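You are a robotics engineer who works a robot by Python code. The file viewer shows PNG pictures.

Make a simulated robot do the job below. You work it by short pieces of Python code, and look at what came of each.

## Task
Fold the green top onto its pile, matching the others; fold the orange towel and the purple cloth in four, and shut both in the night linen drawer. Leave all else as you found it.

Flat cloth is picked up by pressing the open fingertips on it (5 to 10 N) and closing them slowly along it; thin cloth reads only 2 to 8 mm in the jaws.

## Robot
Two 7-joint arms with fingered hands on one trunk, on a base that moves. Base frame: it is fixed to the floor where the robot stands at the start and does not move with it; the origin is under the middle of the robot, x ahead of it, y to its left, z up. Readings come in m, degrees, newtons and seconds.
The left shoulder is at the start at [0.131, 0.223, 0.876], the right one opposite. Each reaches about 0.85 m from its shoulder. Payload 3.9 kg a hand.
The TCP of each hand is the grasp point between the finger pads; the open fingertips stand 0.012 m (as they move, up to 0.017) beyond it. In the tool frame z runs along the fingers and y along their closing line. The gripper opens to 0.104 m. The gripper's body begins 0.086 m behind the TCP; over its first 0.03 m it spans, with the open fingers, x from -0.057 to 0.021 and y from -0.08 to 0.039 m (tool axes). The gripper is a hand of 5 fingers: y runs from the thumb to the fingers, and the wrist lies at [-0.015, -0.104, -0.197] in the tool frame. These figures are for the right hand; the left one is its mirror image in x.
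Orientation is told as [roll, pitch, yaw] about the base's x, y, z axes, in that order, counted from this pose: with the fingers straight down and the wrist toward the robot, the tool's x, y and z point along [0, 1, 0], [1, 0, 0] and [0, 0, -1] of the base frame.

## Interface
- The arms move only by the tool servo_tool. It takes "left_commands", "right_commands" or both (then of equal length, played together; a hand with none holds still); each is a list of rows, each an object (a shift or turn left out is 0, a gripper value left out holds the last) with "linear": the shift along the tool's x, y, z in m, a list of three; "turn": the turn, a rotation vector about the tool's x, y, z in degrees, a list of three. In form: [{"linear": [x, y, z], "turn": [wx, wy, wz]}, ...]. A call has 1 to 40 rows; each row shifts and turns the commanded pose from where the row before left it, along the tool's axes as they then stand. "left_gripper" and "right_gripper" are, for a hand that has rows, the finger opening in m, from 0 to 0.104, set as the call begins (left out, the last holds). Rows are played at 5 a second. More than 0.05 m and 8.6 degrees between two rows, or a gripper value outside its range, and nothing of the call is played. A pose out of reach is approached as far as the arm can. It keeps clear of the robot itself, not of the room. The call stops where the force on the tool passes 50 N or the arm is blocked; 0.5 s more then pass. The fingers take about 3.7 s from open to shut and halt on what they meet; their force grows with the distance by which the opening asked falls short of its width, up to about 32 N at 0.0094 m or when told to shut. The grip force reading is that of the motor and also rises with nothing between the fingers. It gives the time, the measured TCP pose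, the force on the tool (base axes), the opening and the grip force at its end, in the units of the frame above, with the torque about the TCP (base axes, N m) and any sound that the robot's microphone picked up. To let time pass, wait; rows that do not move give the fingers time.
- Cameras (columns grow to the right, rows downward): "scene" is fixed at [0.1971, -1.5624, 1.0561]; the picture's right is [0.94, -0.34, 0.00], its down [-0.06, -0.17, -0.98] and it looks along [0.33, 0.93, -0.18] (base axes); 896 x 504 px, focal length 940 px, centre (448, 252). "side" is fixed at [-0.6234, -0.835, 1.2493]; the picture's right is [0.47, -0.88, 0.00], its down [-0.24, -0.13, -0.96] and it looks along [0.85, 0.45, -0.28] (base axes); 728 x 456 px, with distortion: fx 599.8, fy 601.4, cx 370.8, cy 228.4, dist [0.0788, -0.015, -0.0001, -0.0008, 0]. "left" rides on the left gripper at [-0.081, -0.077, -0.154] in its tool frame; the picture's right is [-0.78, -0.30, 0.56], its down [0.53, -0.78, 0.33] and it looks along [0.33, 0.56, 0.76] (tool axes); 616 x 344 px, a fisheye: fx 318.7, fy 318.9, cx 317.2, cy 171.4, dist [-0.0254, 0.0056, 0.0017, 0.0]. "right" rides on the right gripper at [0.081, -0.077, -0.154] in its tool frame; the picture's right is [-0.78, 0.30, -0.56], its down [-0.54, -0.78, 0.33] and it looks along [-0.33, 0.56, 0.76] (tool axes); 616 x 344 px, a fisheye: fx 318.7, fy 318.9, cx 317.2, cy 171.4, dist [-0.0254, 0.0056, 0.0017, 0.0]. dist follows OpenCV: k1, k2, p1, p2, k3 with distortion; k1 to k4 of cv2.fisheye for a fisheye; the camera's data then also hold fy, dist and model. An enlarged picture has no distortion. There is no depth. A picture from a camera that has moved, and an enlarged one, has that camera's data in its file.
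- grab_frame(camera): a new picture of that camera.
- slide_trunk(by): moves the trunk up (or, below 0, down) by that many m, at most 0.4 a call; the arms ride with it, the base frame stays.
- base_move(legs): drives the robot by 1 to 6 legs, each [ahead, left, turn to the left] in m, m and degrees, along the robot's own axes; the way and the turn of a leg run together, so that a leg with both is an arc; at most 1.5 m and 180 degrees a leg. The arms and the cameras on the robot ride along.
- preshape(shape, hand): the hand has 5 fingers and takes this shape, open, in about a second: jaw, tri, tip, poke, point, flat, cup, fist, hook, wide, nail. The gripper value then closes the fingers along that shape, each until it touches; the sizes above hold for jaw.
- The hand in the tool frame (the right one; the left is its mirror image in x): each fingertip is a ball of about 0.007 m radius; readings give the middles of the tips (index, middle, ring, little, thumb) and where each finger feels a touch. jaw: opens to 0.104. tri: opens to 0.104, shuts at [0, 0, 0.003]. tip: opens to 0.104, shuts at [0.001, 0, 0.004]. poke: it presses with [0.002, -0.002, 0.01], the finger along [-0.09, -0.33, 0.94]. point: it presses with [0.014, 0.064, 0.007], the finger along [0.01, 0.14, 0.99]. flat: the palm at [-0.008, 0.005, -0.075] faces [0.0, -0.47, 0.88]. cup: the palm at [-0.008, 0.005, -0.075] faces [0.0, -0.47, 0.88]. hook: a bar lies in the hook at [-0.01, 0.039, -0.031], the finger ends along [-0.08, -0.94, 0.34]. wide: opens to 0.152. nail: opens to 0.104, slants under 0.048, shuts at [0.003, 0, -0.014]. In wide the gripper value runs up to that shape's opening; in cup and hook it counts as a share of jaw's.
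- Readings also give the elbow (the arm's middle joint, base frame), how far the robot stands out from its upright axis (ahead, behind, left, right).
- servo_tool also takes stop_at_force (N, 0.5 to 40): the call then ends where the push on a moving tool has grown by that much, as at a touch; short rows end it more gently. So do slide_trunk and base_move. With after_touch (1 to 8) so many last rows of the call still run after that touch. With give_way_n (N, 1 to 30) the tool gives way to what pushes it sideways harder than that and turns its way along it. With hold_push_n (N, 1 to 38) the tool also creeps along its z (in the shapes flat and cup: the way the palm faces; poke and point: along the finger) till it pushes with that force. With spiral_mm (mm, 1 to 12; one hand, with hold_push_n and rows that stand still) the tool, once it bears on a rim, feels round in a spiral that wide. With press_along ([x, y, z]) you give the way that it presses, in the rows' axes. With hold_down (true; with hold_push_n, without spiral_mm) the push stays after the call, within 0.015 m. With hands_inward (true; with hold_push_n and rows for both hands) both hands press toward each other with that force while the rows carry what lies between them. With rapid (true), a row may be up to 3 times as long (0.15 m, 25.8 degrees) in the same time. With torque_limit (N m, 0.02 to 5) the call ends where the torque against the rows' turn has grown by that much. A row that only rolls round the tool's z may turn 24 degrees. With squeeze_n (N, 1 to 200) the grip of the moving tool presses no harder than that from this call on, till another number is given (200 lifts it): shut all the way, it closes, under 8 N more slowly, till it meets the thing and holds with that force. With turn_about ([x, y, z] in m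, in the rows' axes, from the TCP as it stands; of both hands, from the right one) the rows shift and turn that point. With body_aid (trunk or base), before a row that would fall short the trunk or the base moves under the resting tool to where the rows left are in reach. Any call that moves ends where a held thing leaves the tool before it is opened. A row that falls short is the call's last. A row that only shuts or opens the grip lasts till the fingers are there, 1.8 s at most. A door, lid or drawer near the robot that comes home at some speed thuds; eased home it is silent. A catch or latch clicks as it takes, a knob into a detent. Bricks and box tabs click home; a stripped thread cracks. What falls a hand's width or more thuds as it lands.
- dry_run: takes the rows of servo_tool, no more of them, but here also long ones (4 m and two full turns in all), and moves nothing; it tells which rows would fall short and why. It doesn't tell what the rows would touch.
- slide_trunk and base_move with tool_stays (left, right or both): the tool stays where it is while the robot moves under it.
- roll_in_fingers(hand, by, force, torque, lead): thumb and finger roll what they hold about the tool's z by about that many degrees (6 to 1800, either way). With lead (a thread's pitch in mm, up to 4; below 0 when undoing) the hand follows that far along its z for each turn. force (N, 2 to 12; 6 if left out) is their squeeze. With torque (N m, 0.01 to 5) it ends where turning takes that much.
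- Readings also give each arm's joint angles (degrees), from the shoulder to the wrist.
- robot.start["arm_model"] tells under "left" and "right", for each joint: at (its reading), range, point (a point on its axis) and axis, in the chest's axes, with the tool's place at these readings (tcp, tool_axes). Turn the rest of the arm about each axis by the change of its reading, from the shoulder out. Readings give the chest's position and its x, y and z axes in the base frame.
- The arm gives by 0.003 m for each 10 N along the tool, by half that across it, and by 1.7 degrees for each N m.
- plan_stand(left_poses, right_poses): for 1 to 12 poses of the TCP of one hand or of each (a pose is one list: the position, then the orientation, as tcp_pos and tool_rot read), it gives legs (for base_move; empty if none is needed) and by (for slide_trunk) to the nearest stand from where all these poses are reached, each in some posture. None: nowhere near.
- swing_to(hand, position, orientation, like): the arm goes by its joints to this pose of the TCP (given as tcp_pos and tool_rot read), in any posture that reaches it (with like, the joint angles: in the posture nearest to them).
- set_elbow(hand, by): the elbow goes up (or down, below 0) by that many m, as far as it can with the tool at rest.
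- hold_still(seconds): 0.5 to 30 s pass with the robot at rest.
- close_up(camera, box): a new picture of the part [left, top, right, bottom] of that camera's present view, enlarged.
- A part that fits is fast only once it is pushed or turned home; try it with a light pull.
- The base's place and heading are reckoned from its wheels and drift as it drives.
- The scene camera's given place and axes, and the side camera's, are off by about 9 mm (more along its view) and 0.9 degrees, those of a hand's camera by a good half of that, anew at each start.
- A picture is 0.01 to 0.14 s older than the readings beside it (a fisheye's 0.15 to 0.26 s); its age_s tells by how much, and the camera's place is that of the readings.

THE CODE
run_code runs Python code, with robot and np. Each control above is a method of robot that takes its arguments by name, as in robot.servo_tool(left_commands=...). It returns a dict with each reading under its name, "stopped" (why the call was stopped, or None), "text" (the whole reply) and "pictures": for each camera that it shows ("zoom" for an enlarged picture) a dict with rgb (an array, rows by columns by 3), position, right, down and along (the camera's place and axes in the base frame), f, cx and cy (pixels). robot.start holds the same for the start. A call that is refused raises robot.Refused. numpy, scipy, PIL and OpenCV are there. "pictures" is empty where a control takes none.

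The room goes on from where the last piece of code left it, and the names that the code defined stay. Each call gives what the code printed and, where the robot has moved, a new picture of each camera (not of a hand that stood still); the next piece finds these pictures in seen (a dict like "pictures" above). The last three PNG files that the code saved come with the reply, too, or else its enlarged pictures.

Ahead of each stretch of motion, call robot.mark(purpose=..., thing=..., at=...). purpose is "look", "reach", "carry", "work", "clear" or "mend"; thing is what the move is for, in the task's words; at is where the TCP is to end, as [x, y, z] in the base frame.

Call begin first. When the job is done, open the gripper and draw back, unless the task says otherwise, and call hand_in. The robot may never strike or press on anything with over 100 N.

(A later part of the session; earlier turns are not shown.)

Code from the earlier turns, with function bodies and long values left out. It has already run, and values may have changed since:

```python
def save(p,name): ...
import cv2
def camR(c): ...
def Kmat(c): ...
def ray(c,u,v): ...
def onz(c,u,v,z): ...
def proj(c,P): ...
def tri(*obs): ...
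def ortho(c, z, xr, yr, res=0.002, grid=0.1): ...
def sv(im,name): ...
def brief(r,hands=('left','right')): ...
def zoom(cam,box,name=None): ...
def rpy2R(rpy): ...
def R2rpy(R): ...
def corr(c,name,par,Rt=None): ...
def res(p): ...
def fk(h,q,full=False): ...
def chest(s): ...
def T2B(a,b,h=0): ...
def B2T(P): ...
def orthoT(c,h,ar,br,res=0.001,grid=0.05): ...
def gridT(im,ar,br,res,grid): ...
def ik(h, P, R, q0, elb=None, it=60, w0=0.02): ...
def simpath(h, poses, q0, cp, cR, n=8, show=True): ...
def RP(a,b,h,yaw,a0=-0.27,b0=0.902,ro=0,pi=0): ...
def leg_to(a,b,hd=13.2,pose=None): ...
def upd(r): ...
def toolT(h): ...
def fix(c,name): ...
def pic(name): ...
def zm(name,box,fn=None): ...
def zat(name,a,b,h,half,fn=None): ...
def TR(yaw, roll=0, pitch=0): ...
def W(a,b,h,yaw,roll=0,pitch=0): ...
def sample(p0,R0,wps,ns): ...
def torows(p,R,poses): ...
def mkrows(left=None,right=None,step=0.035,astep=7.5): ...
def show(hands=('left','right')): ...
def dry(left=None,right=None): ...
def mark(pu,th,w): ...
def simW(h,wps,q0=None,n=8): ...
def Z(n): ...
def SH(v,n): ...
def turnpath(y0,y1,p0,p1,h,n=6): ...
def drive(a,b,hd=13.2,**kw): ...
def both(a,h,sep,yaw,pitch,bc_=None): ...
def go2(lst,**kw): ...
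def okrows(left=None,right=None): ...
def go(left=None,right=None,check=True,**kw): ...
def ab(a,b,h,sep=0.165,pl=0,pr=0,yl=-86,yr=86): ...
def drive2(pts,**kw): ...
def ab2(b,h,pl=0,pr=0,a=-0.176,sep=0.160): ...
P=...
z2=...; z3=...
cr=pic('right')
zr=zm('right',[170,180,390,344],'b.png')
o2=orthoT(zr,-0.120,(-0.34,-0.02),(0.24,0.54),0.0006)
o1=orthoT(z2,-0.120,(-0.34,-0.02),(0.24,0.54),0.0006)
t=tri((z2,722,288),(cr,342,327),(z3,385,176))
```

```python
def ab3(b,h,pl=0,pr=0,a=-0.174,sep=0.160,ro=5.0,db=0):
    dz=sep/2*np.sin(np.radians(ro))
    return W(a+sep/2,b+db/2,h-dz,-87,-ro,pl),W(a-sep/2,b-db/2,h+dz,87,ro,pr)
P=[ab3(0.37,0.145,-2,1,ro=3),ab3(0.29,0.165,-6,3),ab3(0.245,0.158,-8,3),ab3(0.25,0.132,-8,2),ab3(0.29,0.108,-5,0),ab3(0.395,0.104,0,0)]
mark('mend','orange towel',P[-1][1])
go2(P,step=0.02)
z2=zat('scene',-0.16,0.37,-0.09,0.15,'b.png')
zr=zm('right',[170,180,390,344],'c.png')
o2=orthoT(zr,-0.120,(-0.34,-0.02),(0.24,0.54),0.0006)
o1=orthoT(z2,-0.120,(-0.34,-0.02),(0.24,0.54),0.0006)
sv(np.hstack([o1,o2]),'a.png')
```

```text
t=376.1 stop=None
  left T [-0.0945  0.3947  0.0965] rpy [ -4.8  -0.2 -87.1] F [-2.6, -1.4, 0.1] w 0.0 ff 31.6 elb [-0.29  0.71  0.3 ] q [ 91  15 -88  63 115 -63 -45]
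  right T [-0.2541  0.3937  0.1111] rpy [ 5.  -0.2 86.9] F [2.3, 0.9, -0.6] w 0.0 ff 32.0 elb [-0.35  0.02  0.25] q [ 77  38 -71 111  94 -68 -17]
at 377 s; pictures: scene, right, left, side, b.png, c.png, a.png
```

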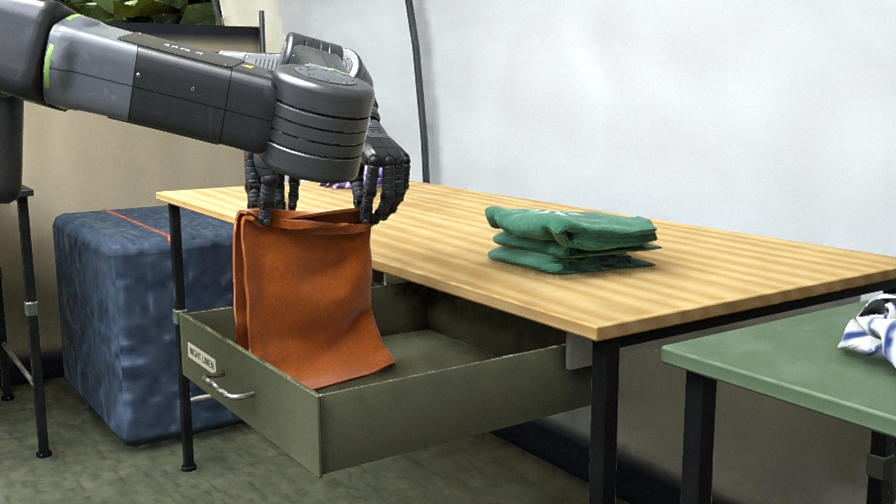

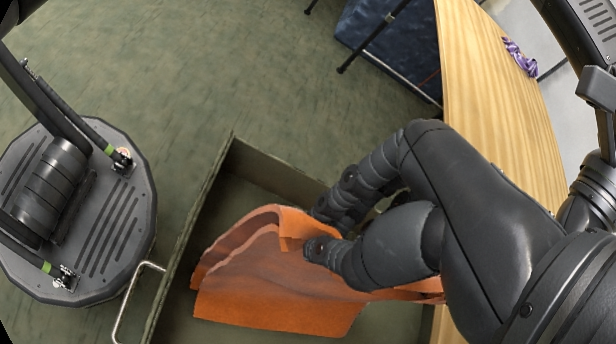

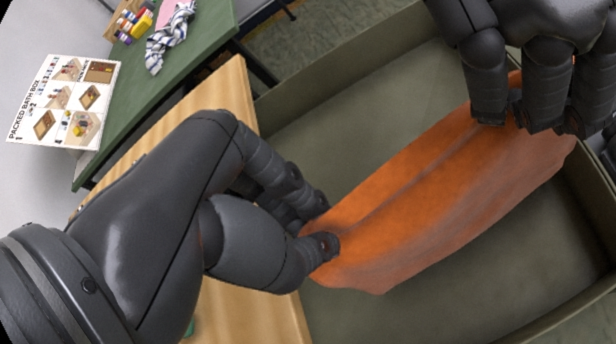

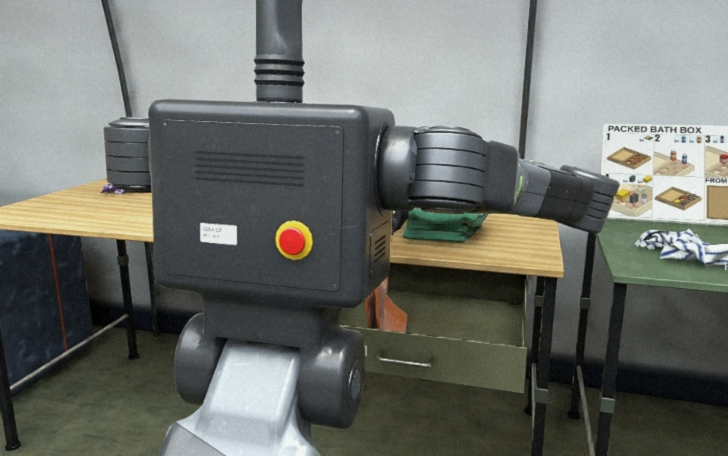

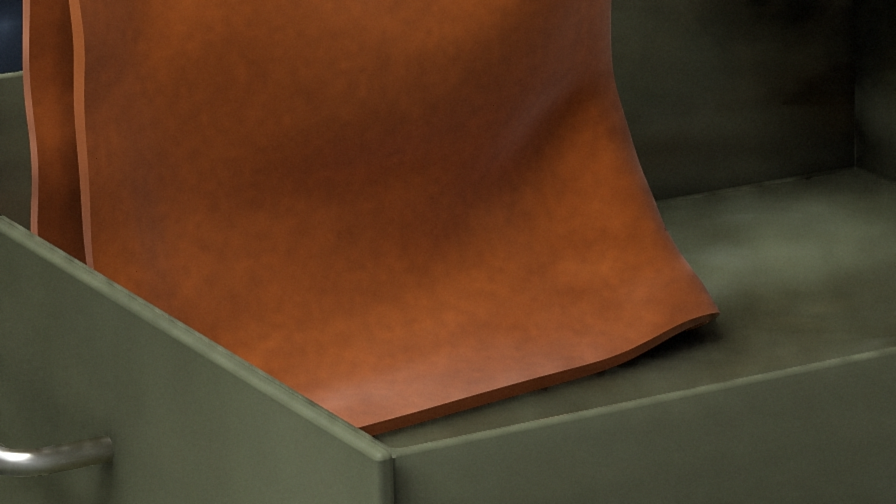

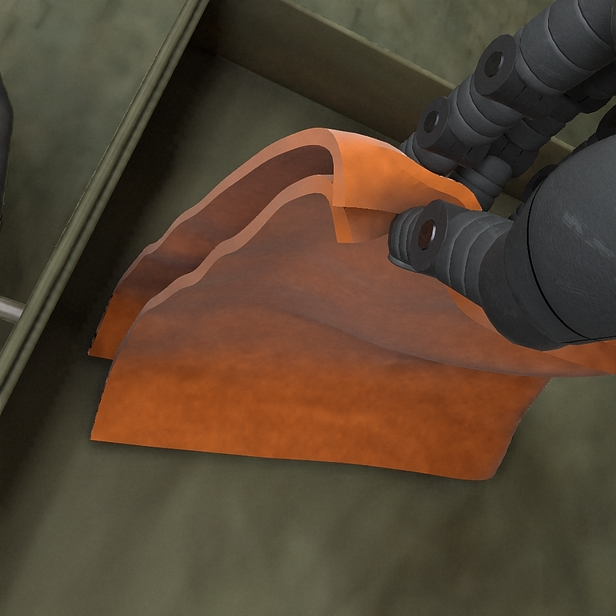

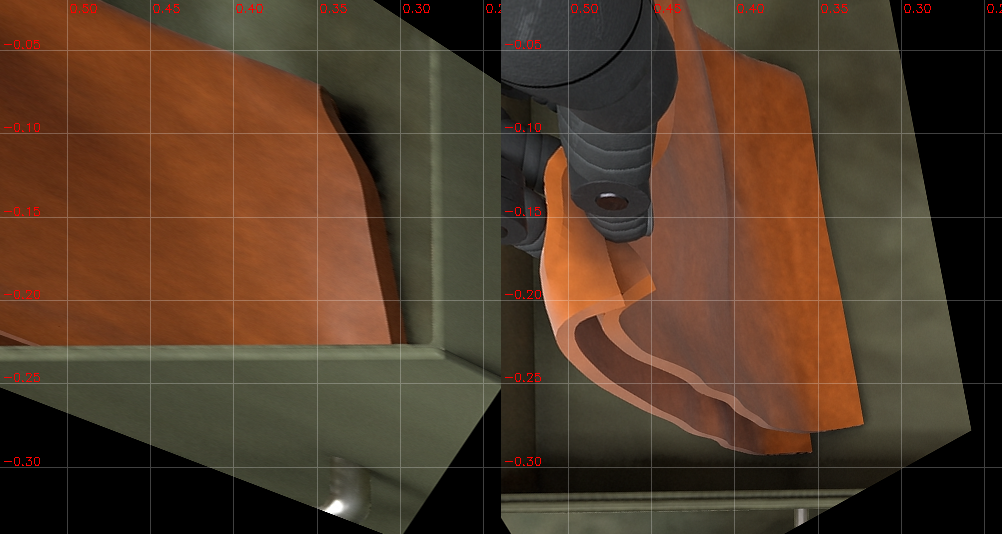

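```python
P=[ab3(0.46,0.062,0,0,ro=4.5),ab3(0.528,0.022,3,-3,ro=4)]
mark('mend','orange towel',P[-1][1])
go2(P,step=0.016)
z2=zat('scene',-0.17,0.39,-0.08,0.18,'b.png')
z3=zat('side',-0.16,0.38,-0.1,0.15,'c.png')
cl=pic('left')
o2=orthoT(cl,-0.120,(-0.34,-0.02),(0.24,0.54),0.0006)
o1=orthoT(z2,-0.120,(-0.34,-0.02),(0.24,0.54),0.0006)
sv(np.hstack([o1,o2]),'a.png')
```

```text
t=379.6 stop=None
  left T [-0.0946  0.5292  0.0164] rpy [ -4.2   3.  -86.9] F [-2.0, -1.3, 0.3] w 0.0 ff 32.4 elb [-0.32  0.79  0.27] q [ 84  30 -91  67 114 -63 -58]
  right T [-0.2545  0.53    0.0277] rpy [ 3.9 -2.7 87.1] F [1.7, 0.8, -0.5] w 0.0 ff 31.4 elb [-0.32  0.12  0.2 ] q [ 70  17 -80  97  78 -57 -12]
at 380 s; pictures: scene, right, left, side, b.png, c.png, a.png
```

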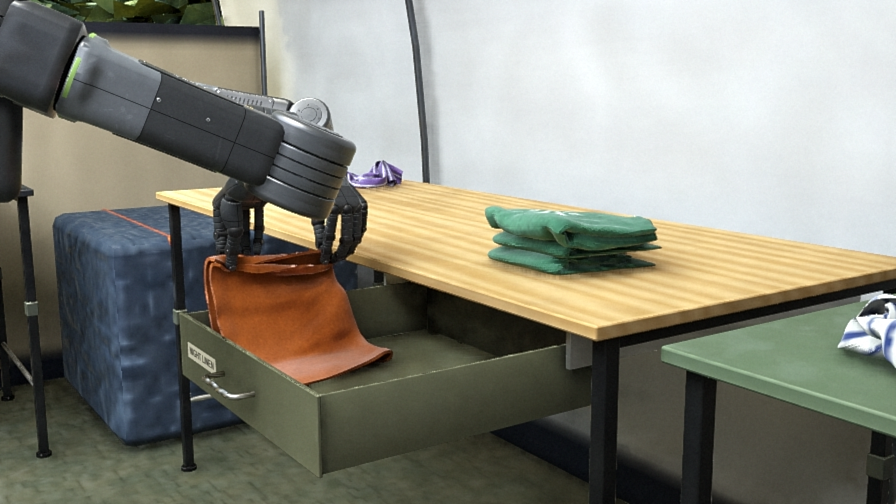

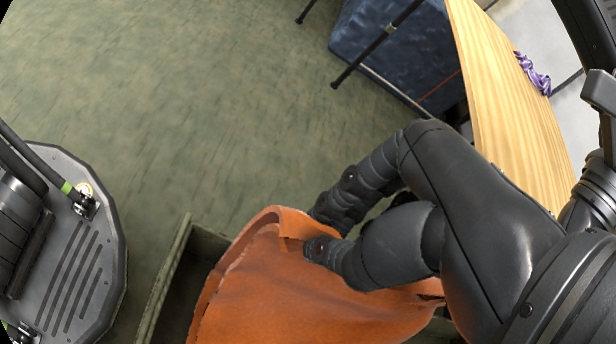

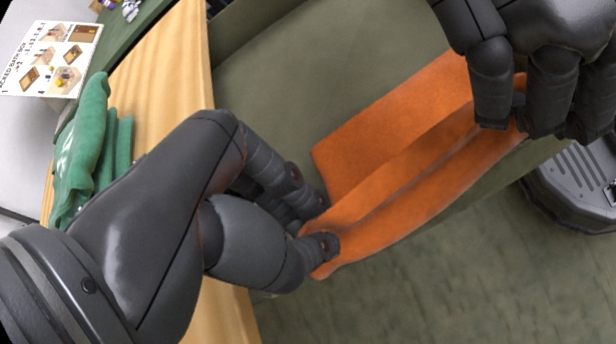

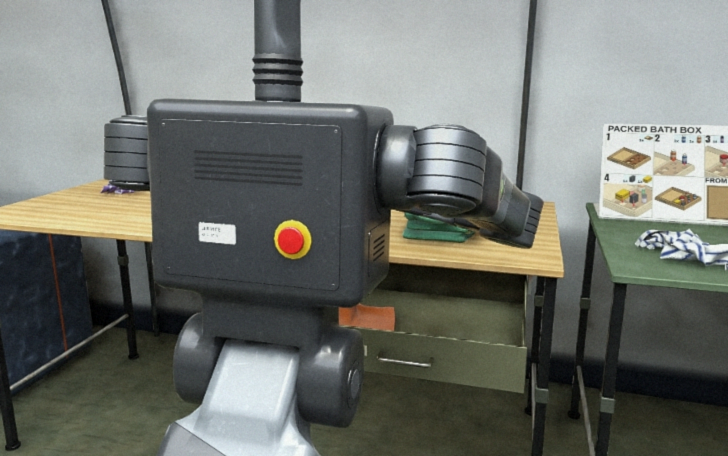

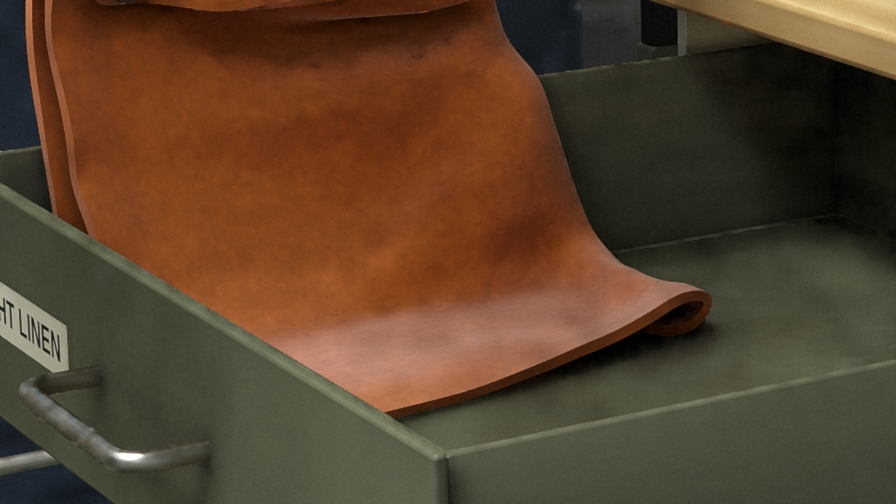

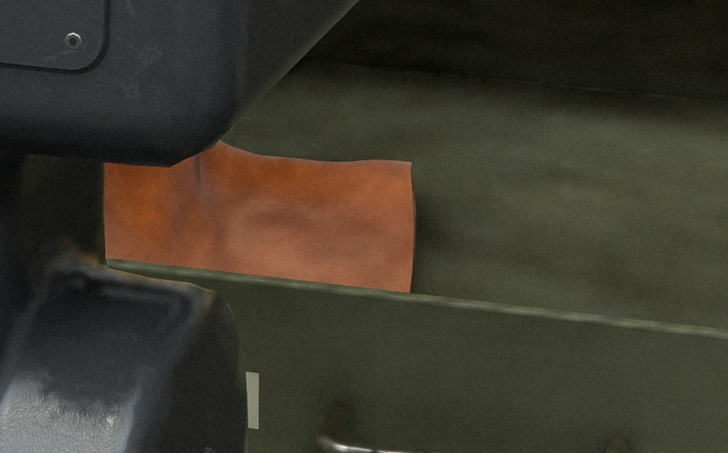

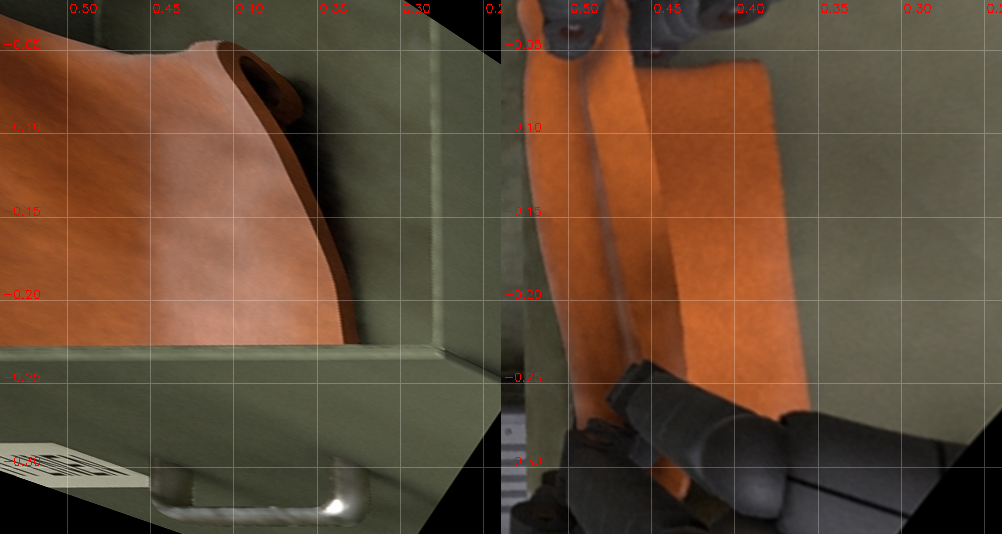

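```python
def ab4(b,h,db,ro,pl=0,pr=0,a=-0.174,sep=0.160):
    dz=sep/2*np.sin(np.radians(ro)); yw=np.degrees(np.arcsin(db/sep)); da=sep/2*np.cos(np.radians(yw))
    return W(a+da,b+db/2,h-dz,-87+yw*0.6,-ro,pl),W(a-da,b-db/2,h+dz,87+yw*0.6,ro,pr)
P=[ab4(0.495,0.015,0.004,4),ab4(0.455,-0.003,0.01,3),ab4(0.425,-0.035,0.016,2),ab4(0.412,-0.07,0.02,0.5)]
mark('mend','orange towel',P[-1][1])
go2(P,step=0.014)
z2=zat('scene',-0.17,0.41,-0.08,0.18,'b.png')
zr=zm('right',[210,150,390,330]);zl=zm('left',[230,130,410,310])
sv(np.hstack([zl['rgb'],zr['rgb']]).astype(np.uint8),'c.png')
cl=pic('left');cr=pic('right')
o1=orthoT(cl,-0.118,(-0.34,-0.02),(0.26,0.56),0.0006)
o2=orthoT(cr,-0.118,(-0.34,-0.02),(0.26,0.56),0.0006)
sv(np.hstack([o1,o2]),'a.png')
```

```text
t=383.0 stop=None
  left T [-0.0952  0.421  -0.0717] rpy [ -0.4   0.3 -82.8] F [-3.2, -2.0, 0.2] w 0.0 ff 32.1 elb [-0.31  0.72  0.22] q [ 75  16 -93  59 107 -46 -53]
  right T [-0.254   0.401  -0.0694] rpy [ 0.7 -0.4 91.2] F [3.0, 1.7, -0.2] w 0.0 ff 31.7 elb [-0.38  0.03  0.18] q [ 61  34 -82 100  81 -51 -34]
at 383 s; pictures: scene, right, left, side, b.png, c.png, a.png
```

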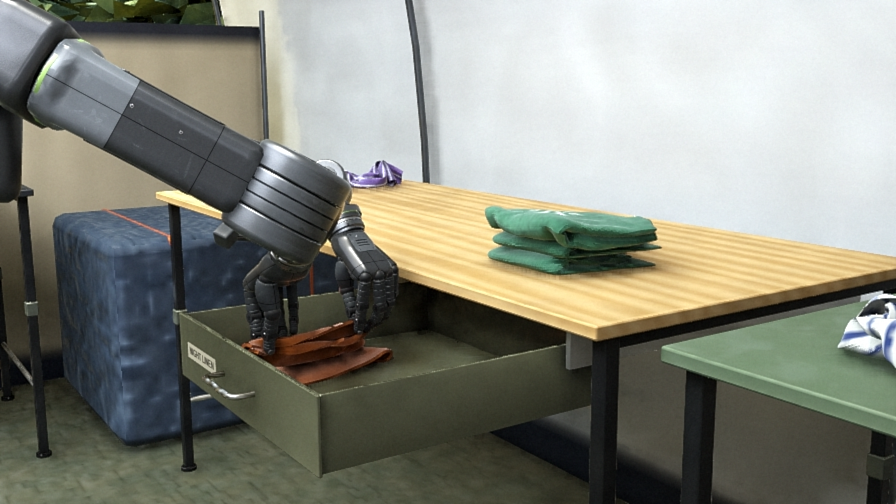

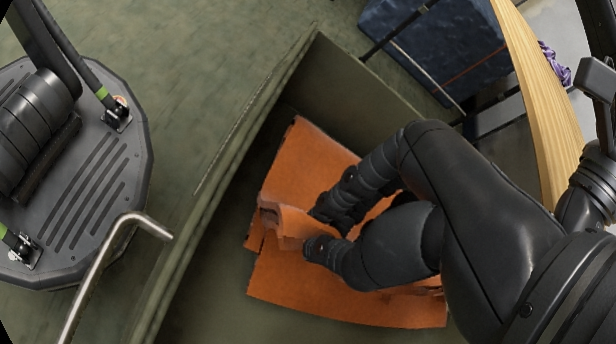

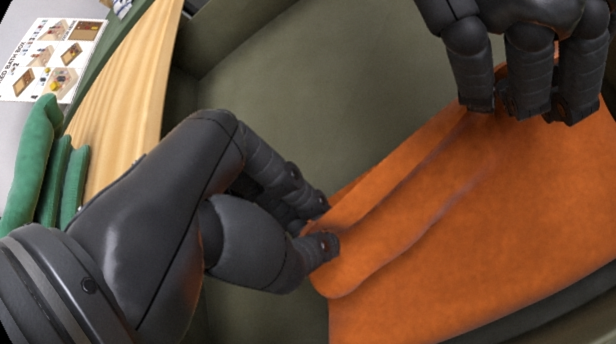

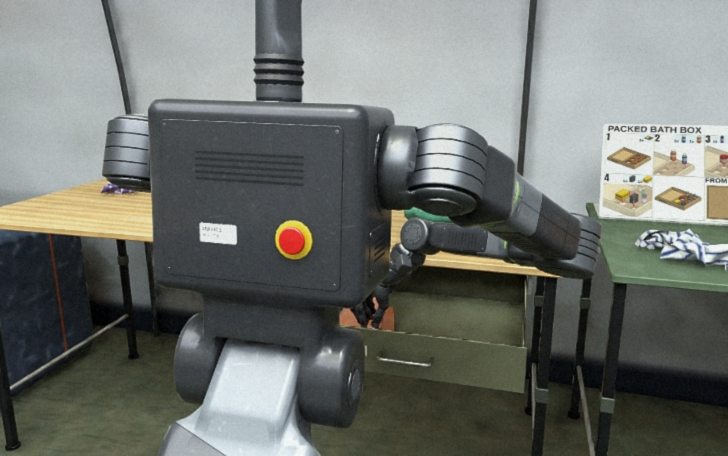

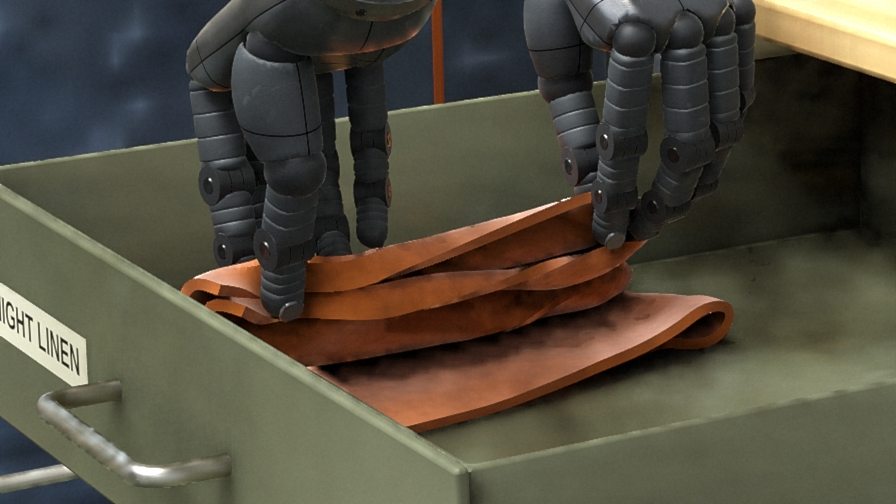

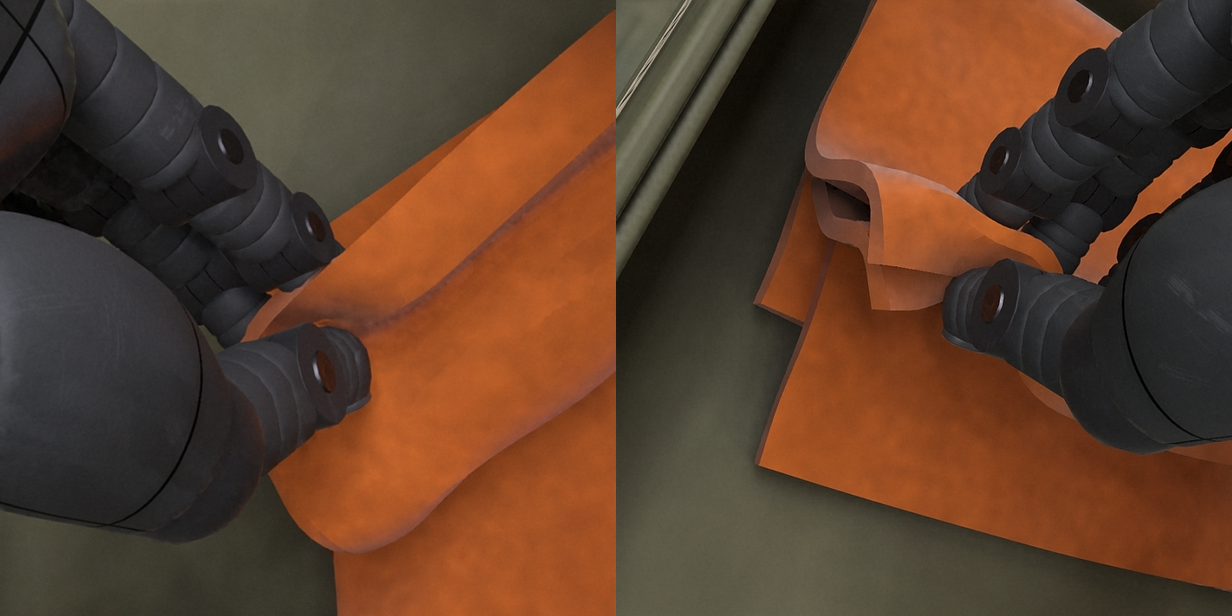

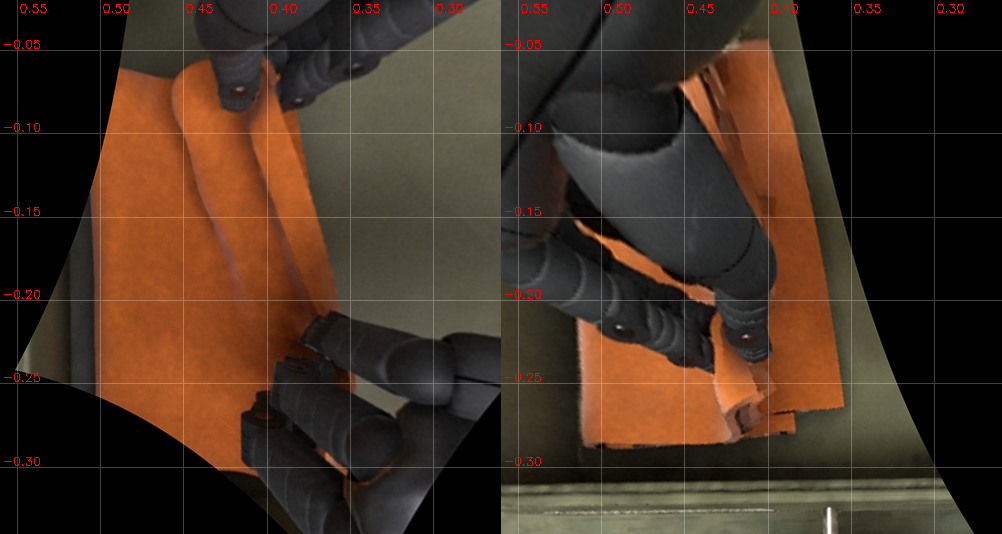

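```python
def ab5(bn,bf,h,ro=0,**k): return ab4((bn+bf)/2,h,bf-bn,ro,**k)
P=[ab5(0.445,0.467,-0.04,1),ab5(0.498,0.518,0.003,2),ab5(0.46,0.487,-0.03,1),ab5(0.429,0.458,-0.06,0),ab5(0.408,0.437,-0.08,-1)]
mark('mend','orange towel',P[-1][1])
go2(P,step=0.016)
def look_dr():
    z2=zat('scene',-0.17,0.42,-0.09,0.18,'b.png')
    zr=zm('right',[210,150,390,330]);zl=zm('left',[230,130,410,310])
    sv(np.hstack([zl['rgb'],zr['rgb']]).astype(np.uint8),'c.png')
    cl=pic('left');cr=pic('right')
    o1=orthoT(cl,-0.114,(-0.34,-0.02),(0.26,0.56),0.0006)
    o2=orthoT(cr,-0.114,(-0.34,-0.02),(0.26,0.56),0.0006)
    sv(np.hstack([o1,o2]),'a.png')
look_dr()
```

```text
t=387.2 stop=None
  left T [-0.095   0.4369 -0.0776] rpy [  0.8   0.1 -81. ] F [-2.8, -2.0, 0.2] w 0.0 ff 32.1 elb [-0.31  0.74  0.22] q [ 75  19 -94  63 106 -44 -51]
  right T [-0.252   0.4089 -0.0812] rpy [-1.2 -0.1 93.2] F [2.7, 1.5, -0.1] w 0.0 ff 31.6 elb [-0.38  0.04  0.17] q [ 61  33 -83  98  79 -50 -36]
at 387 s; pictures: scene, right, left, side, b.png, c.png, a.png
```

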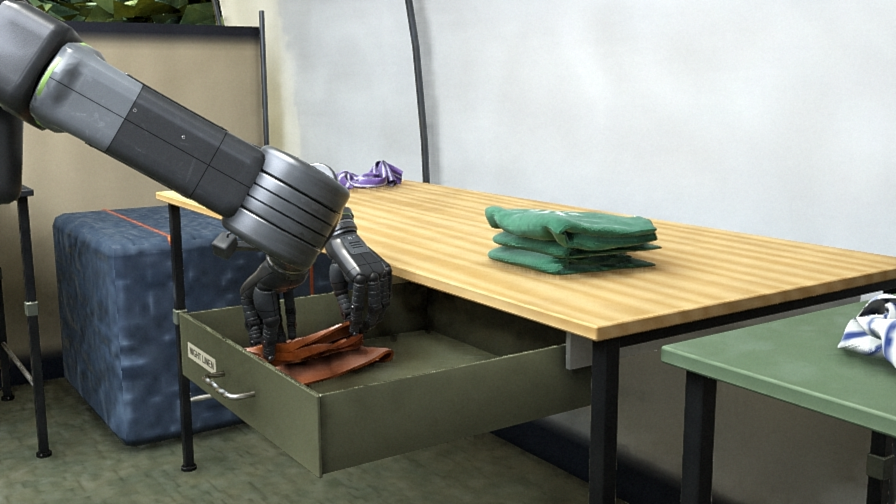

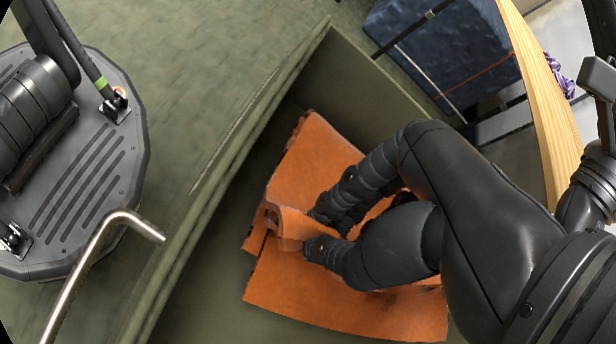

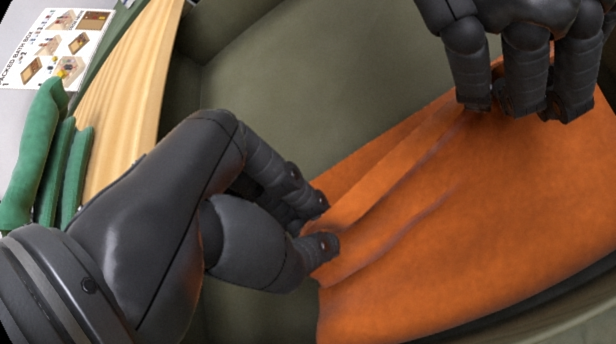

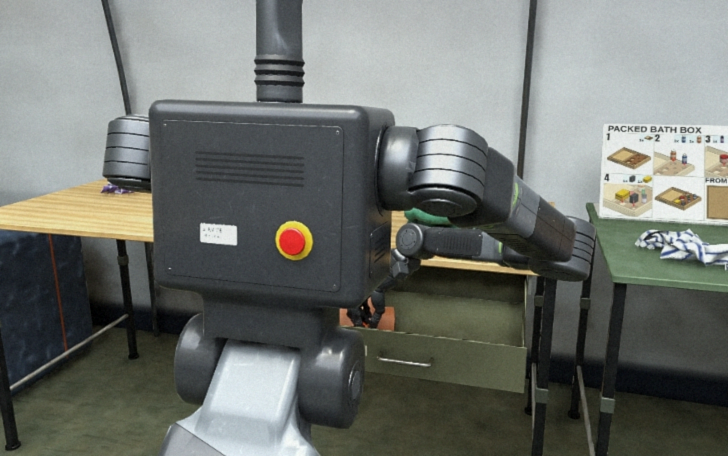

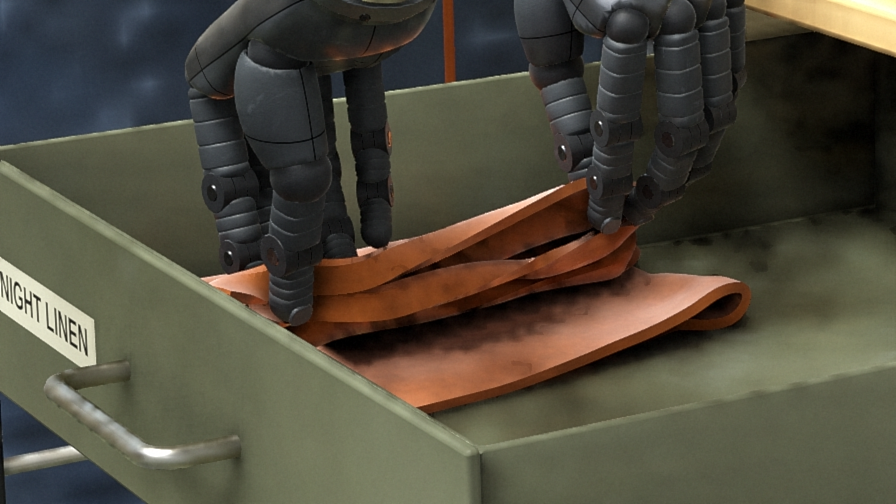

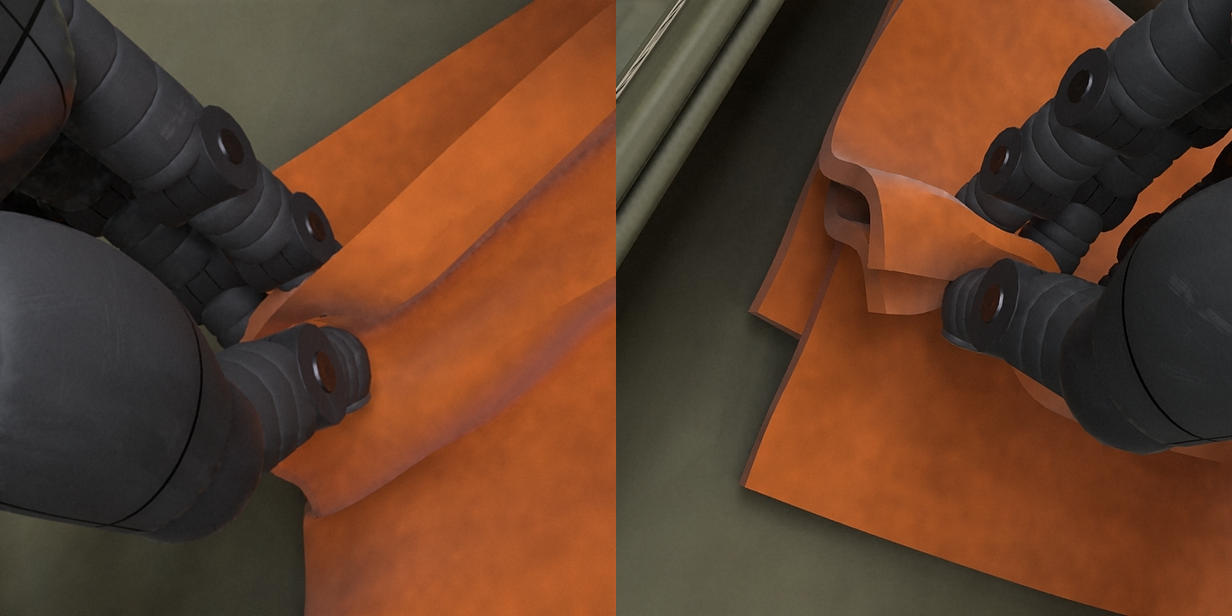

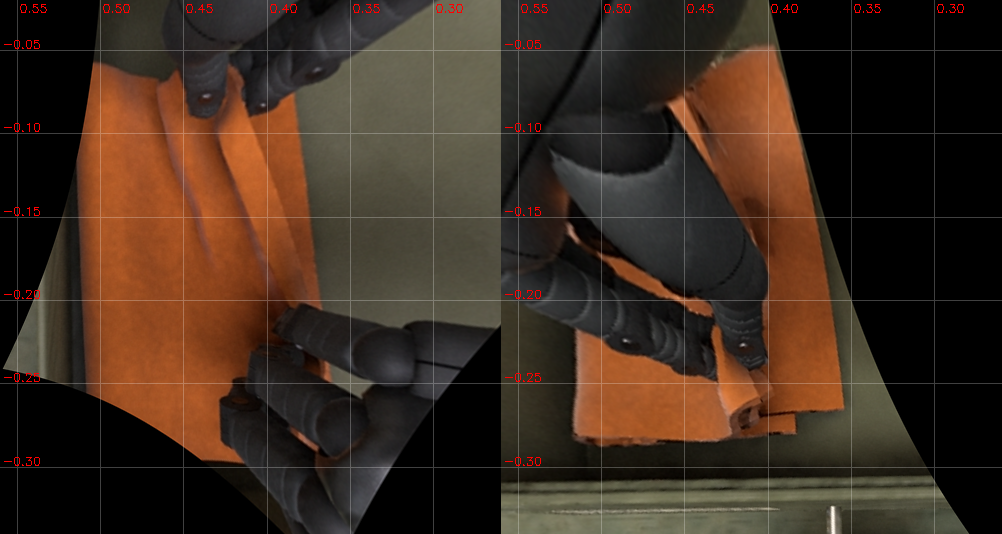

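```python
L=W(-0.093,0.416,-0.087,-83,0,-6); R=W(-0.252,0.395,-0.094,91,0,6)
mark('mend','orange towel',R)
go(left=[L],right=[R],step=0.008,stop_at_force=8)
L2=W(-0.093,0.403,-0.085,-83,0,-8); R2=W(-0.252,0.382,-0.092,91,0,8)
mark('clear','orange towel',R2)
go(left=[L2],right=[R2],step=0.0025,lg=0.04,rg=0.04)
upd(robot.servo_tool(left_commands=Z(3),right_commands=Z(3)))
go(left=[W(-0.093,0.403,-0.03,-83,0,-6)],right=[W(-0.252,0.382,-0.035,91,0,4)],step=0.015)
look_dr()
```

```text
t=388.6 stop=None
  left T [-0.0934  0.4156 -0.0871] rpy [  0.2  -6.2 -82.8] F [-3.1, -1.7, 0.0] w 0.0 ff 31.9 elb [-0.32  0.72  0.2 ] q [ 70  17 -88  58 111 -44 -62]
  right T [-0.2521  0.3952 -0.0937] rpy [-0.1  5.6 91.2] F [2.6, 2.1, 0.4] w 0.0 ff 31.3 elb [-0.37  0.04  0.17] q [ 62  32 -85  98  75 -53 -31]
t=390.9 stop=None
  left T [-0.0918  0.4049 -0.0848] rpy [ -0.1  -8.  -83.2] F [-0.7, 0.0, 0.0] w 0.0402 ff 0.0 elb [-0.32  0.72  0.19] q [ 70  16 -88  56 114 -44 -64]
  right T [-0.2533  0.382  -0.0932] rpy [ 0.2  8.2 90.9] F [0.2, 0.1, 0.0] w 0.0413 ff 0.1 elb [-0.37  0.04  0.18] q [ 62  33 -86  99  74 -55 -29]
t=392.9 stop=None
  left T [-0.0941  0.403  -0.0307] rpy [  0.   -6.2 -83. ] F [-0.4, 0.0, -0.2] w 0.0402 ff 0.1 elb [-0.31  0.73  0.23] q [ 77  19 -90  65 110 -45 -53]
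  right T [-0.2516  0.3824 -0.0343] rpy [ 0.1  4.2 90.9] F [0.0, 0.1, -0.5] w 0.0411 ff 0.2 elb [-0.37  0.02  0.2 ] q [ 66  36 -82 105  80 -57 -28]
at 393 s; pictures: scene, right, left, side, b.png, c.png, a.png
```

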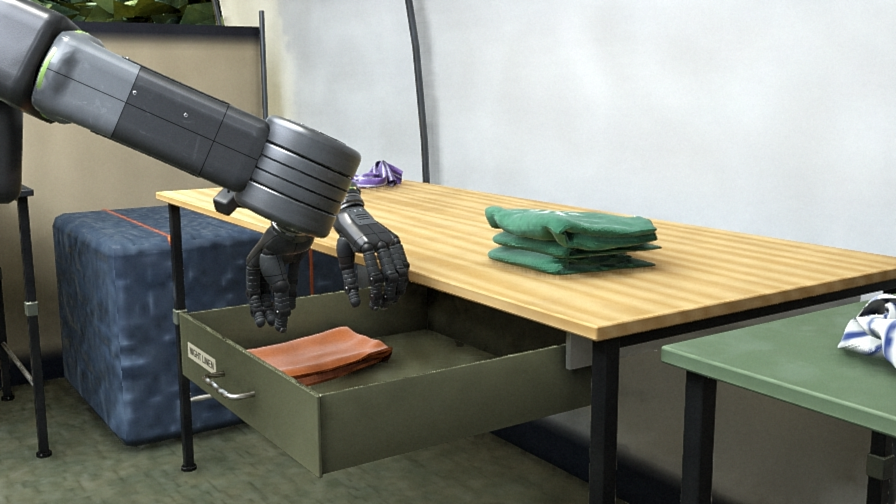

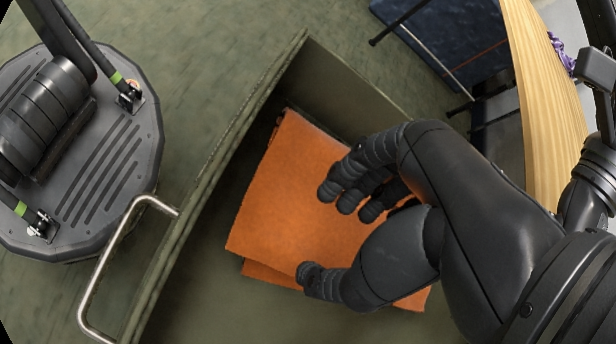

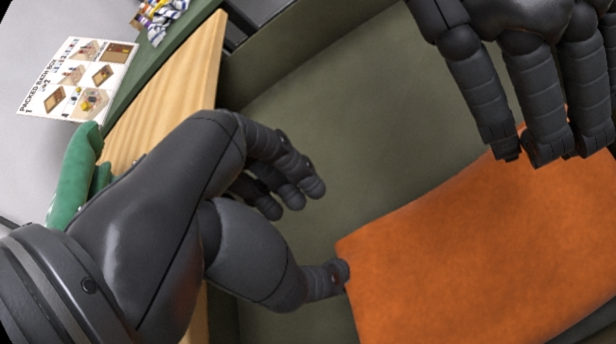

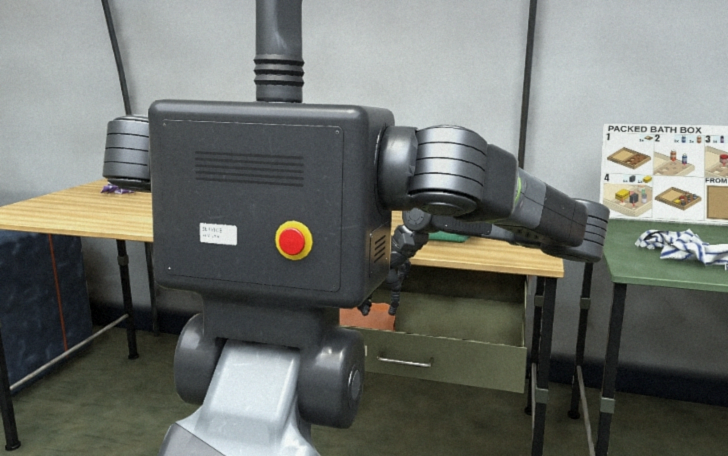

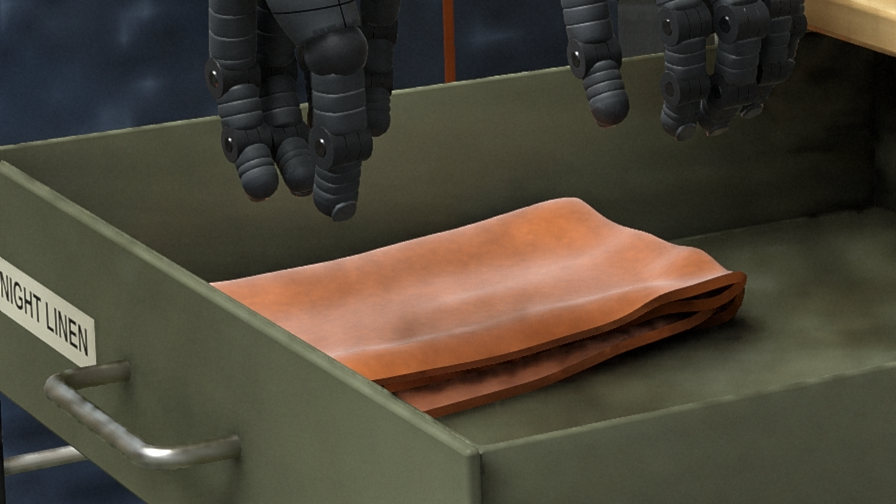

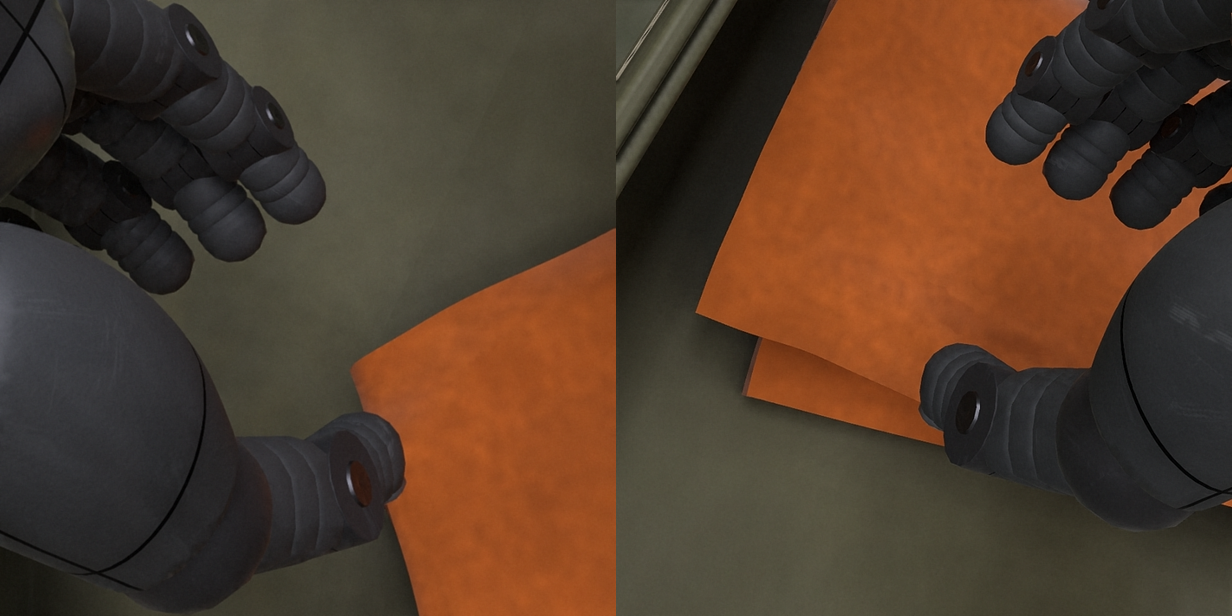

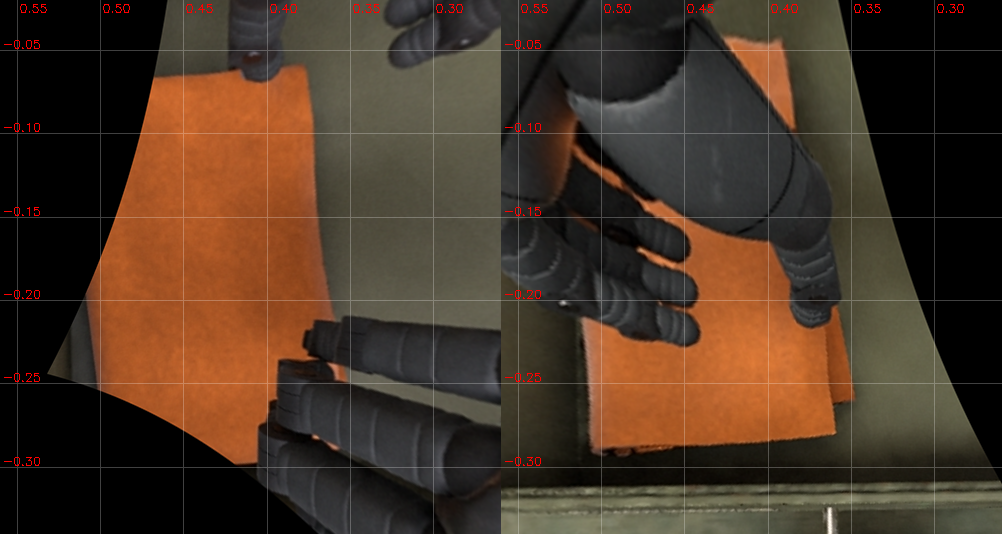

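```python
lw=[W(-0.10,0.42,0.04,-78,0,-6),W(-0.115,0.49,0.11,-45,0,-8),W(-0.13,0.54,0.13,-22,0,-10)]
rw=[W(-0.25,0.36,0.04,84,0,0),W(-0.22,0.30,0.10,55,0,-6),W(-0.17,0.28,0.12,30,0,-10)]
mark('clear','orange towel',rw[-1])
go(left=lw,right=rw,lg=0.05,rg=0.05)
cl=pic('left');cr=pic('right')
sv(np.hstack([orthoT(cl,-0.114,(-0.34,-0.02),(0.06,0.56),0.001),orthoT(cr,-0.114,(-0.34,-0.02),(0.06,0.56),0.001)]),'b.png')
mark('reach','purple cloth',W(0.24,1.46,0.22,0))
upd(robot.slide_trunk(by=0.09))
drive2([(-0.60,0.80),(-0.29,1.33)])
show()
z=zat('left',0.5,1.48,0.0,0.25,'a.png')
```

```text
t=395.8 stop=None
  left T [-0.1301  0.5397  0.1312] rpy [  0.2 -10.2 -21.7] F [-0.3, -0.4, 0.2] w 0.0483 ff 0.1 elb [-0.38  0.88  0.35] q [ 100   48 -100  118   48  -55   64]
  right T [-0.17    0.2807  0.1201] rpy [-0.1 -9.8 29.9] F [0.0, 0.0, -0.5] w 0.0499 ff 0.1 elb [-0.43 -0.06  0.26] q [ 71  56 -67 124  51 -61  40]
base [-0.2922  1.3308] 13.3 None
t=403.5 stop=None
  left T [0.2242 1.4463 0.2207] rpy [  0.3 -10.1 -21.7] F [-0.5, -0.4, 0.0] w 0.0483 ff 0.0 elb [-0.05  1.77  0.33] q [ 66  44 -63 113  44 -70  44]
  right T [0.1851 1.1863 0.2096] rpy [ -0.1 -10.   30.1] F [0.3, 0.1, -0.8] w 0.0499 ff 0.1 elb [-0.09  0.87  0.29] q [ 52  49 -49 120  50 -68  29]
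at 404 s; pictures: scene, right, left, side, b.png, a.png
```

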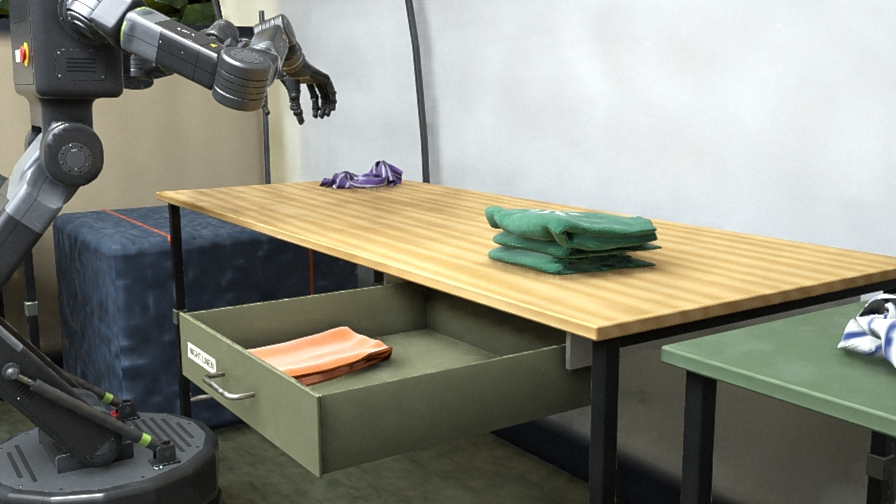

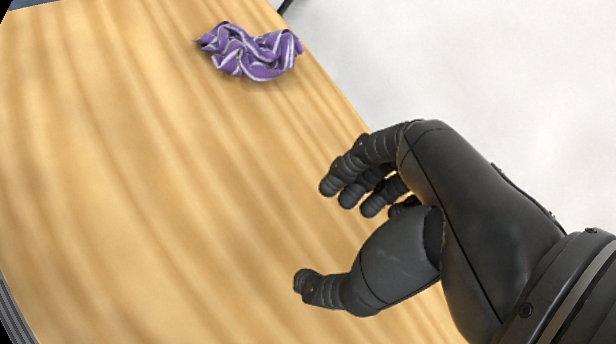

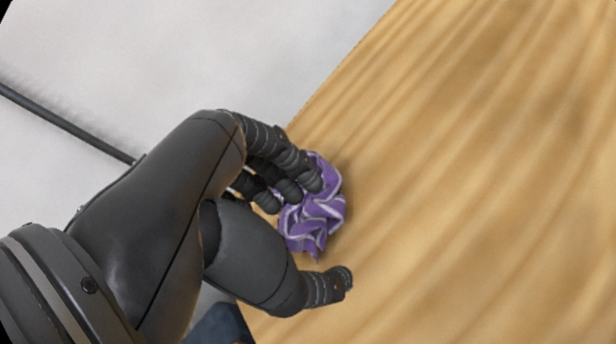

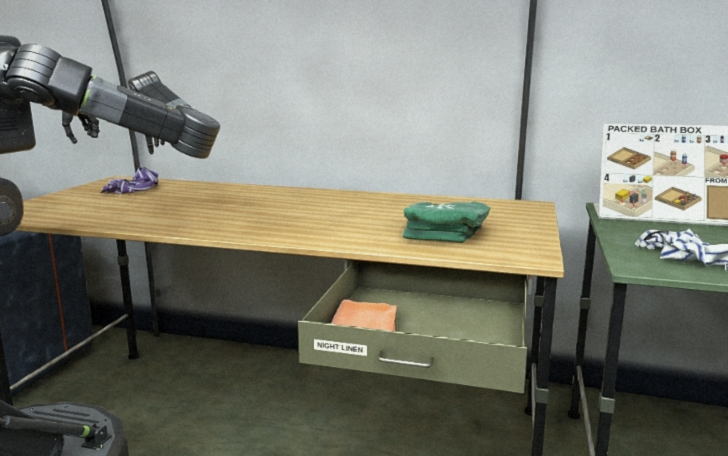

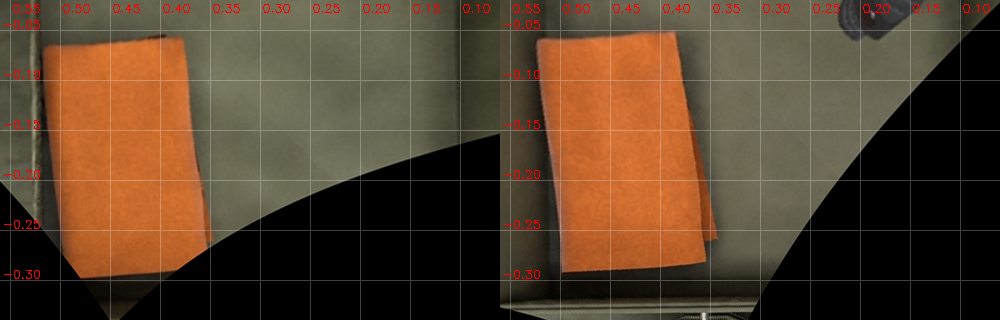

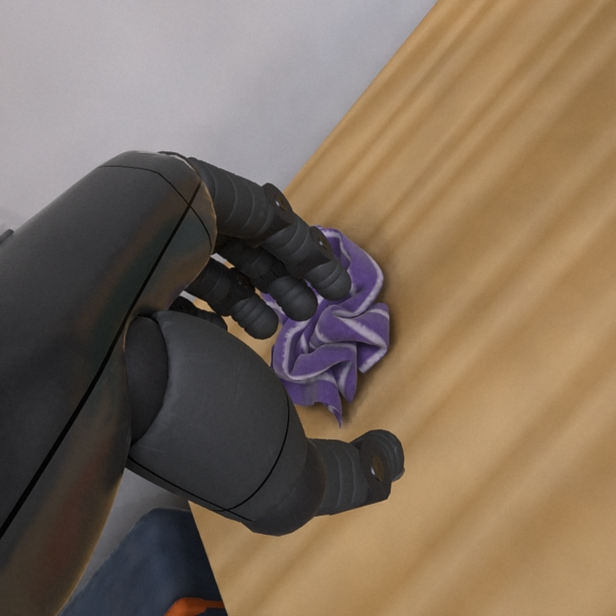

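```python
zr=zm('right',[180,0,320,110],'a.png')
zl=zm('left',[255,145,375,270],'b.png')
zs=zm('side',[85,150,180,210]); zc=zm('scene',[305,140,425,208])
sv(np.vstack([cv2.resize(zs['rgb'].astype(np.uint8),(896,561)),zc['rgb'].astype(np.uint8)]),'c.png')
print(zs['rgb'].shape,zc['rgb'].shape)
```

```text
(453, 728, 3) (504, 896, 3)
at 404 s; pictures: a.png, b.png, c.png
```

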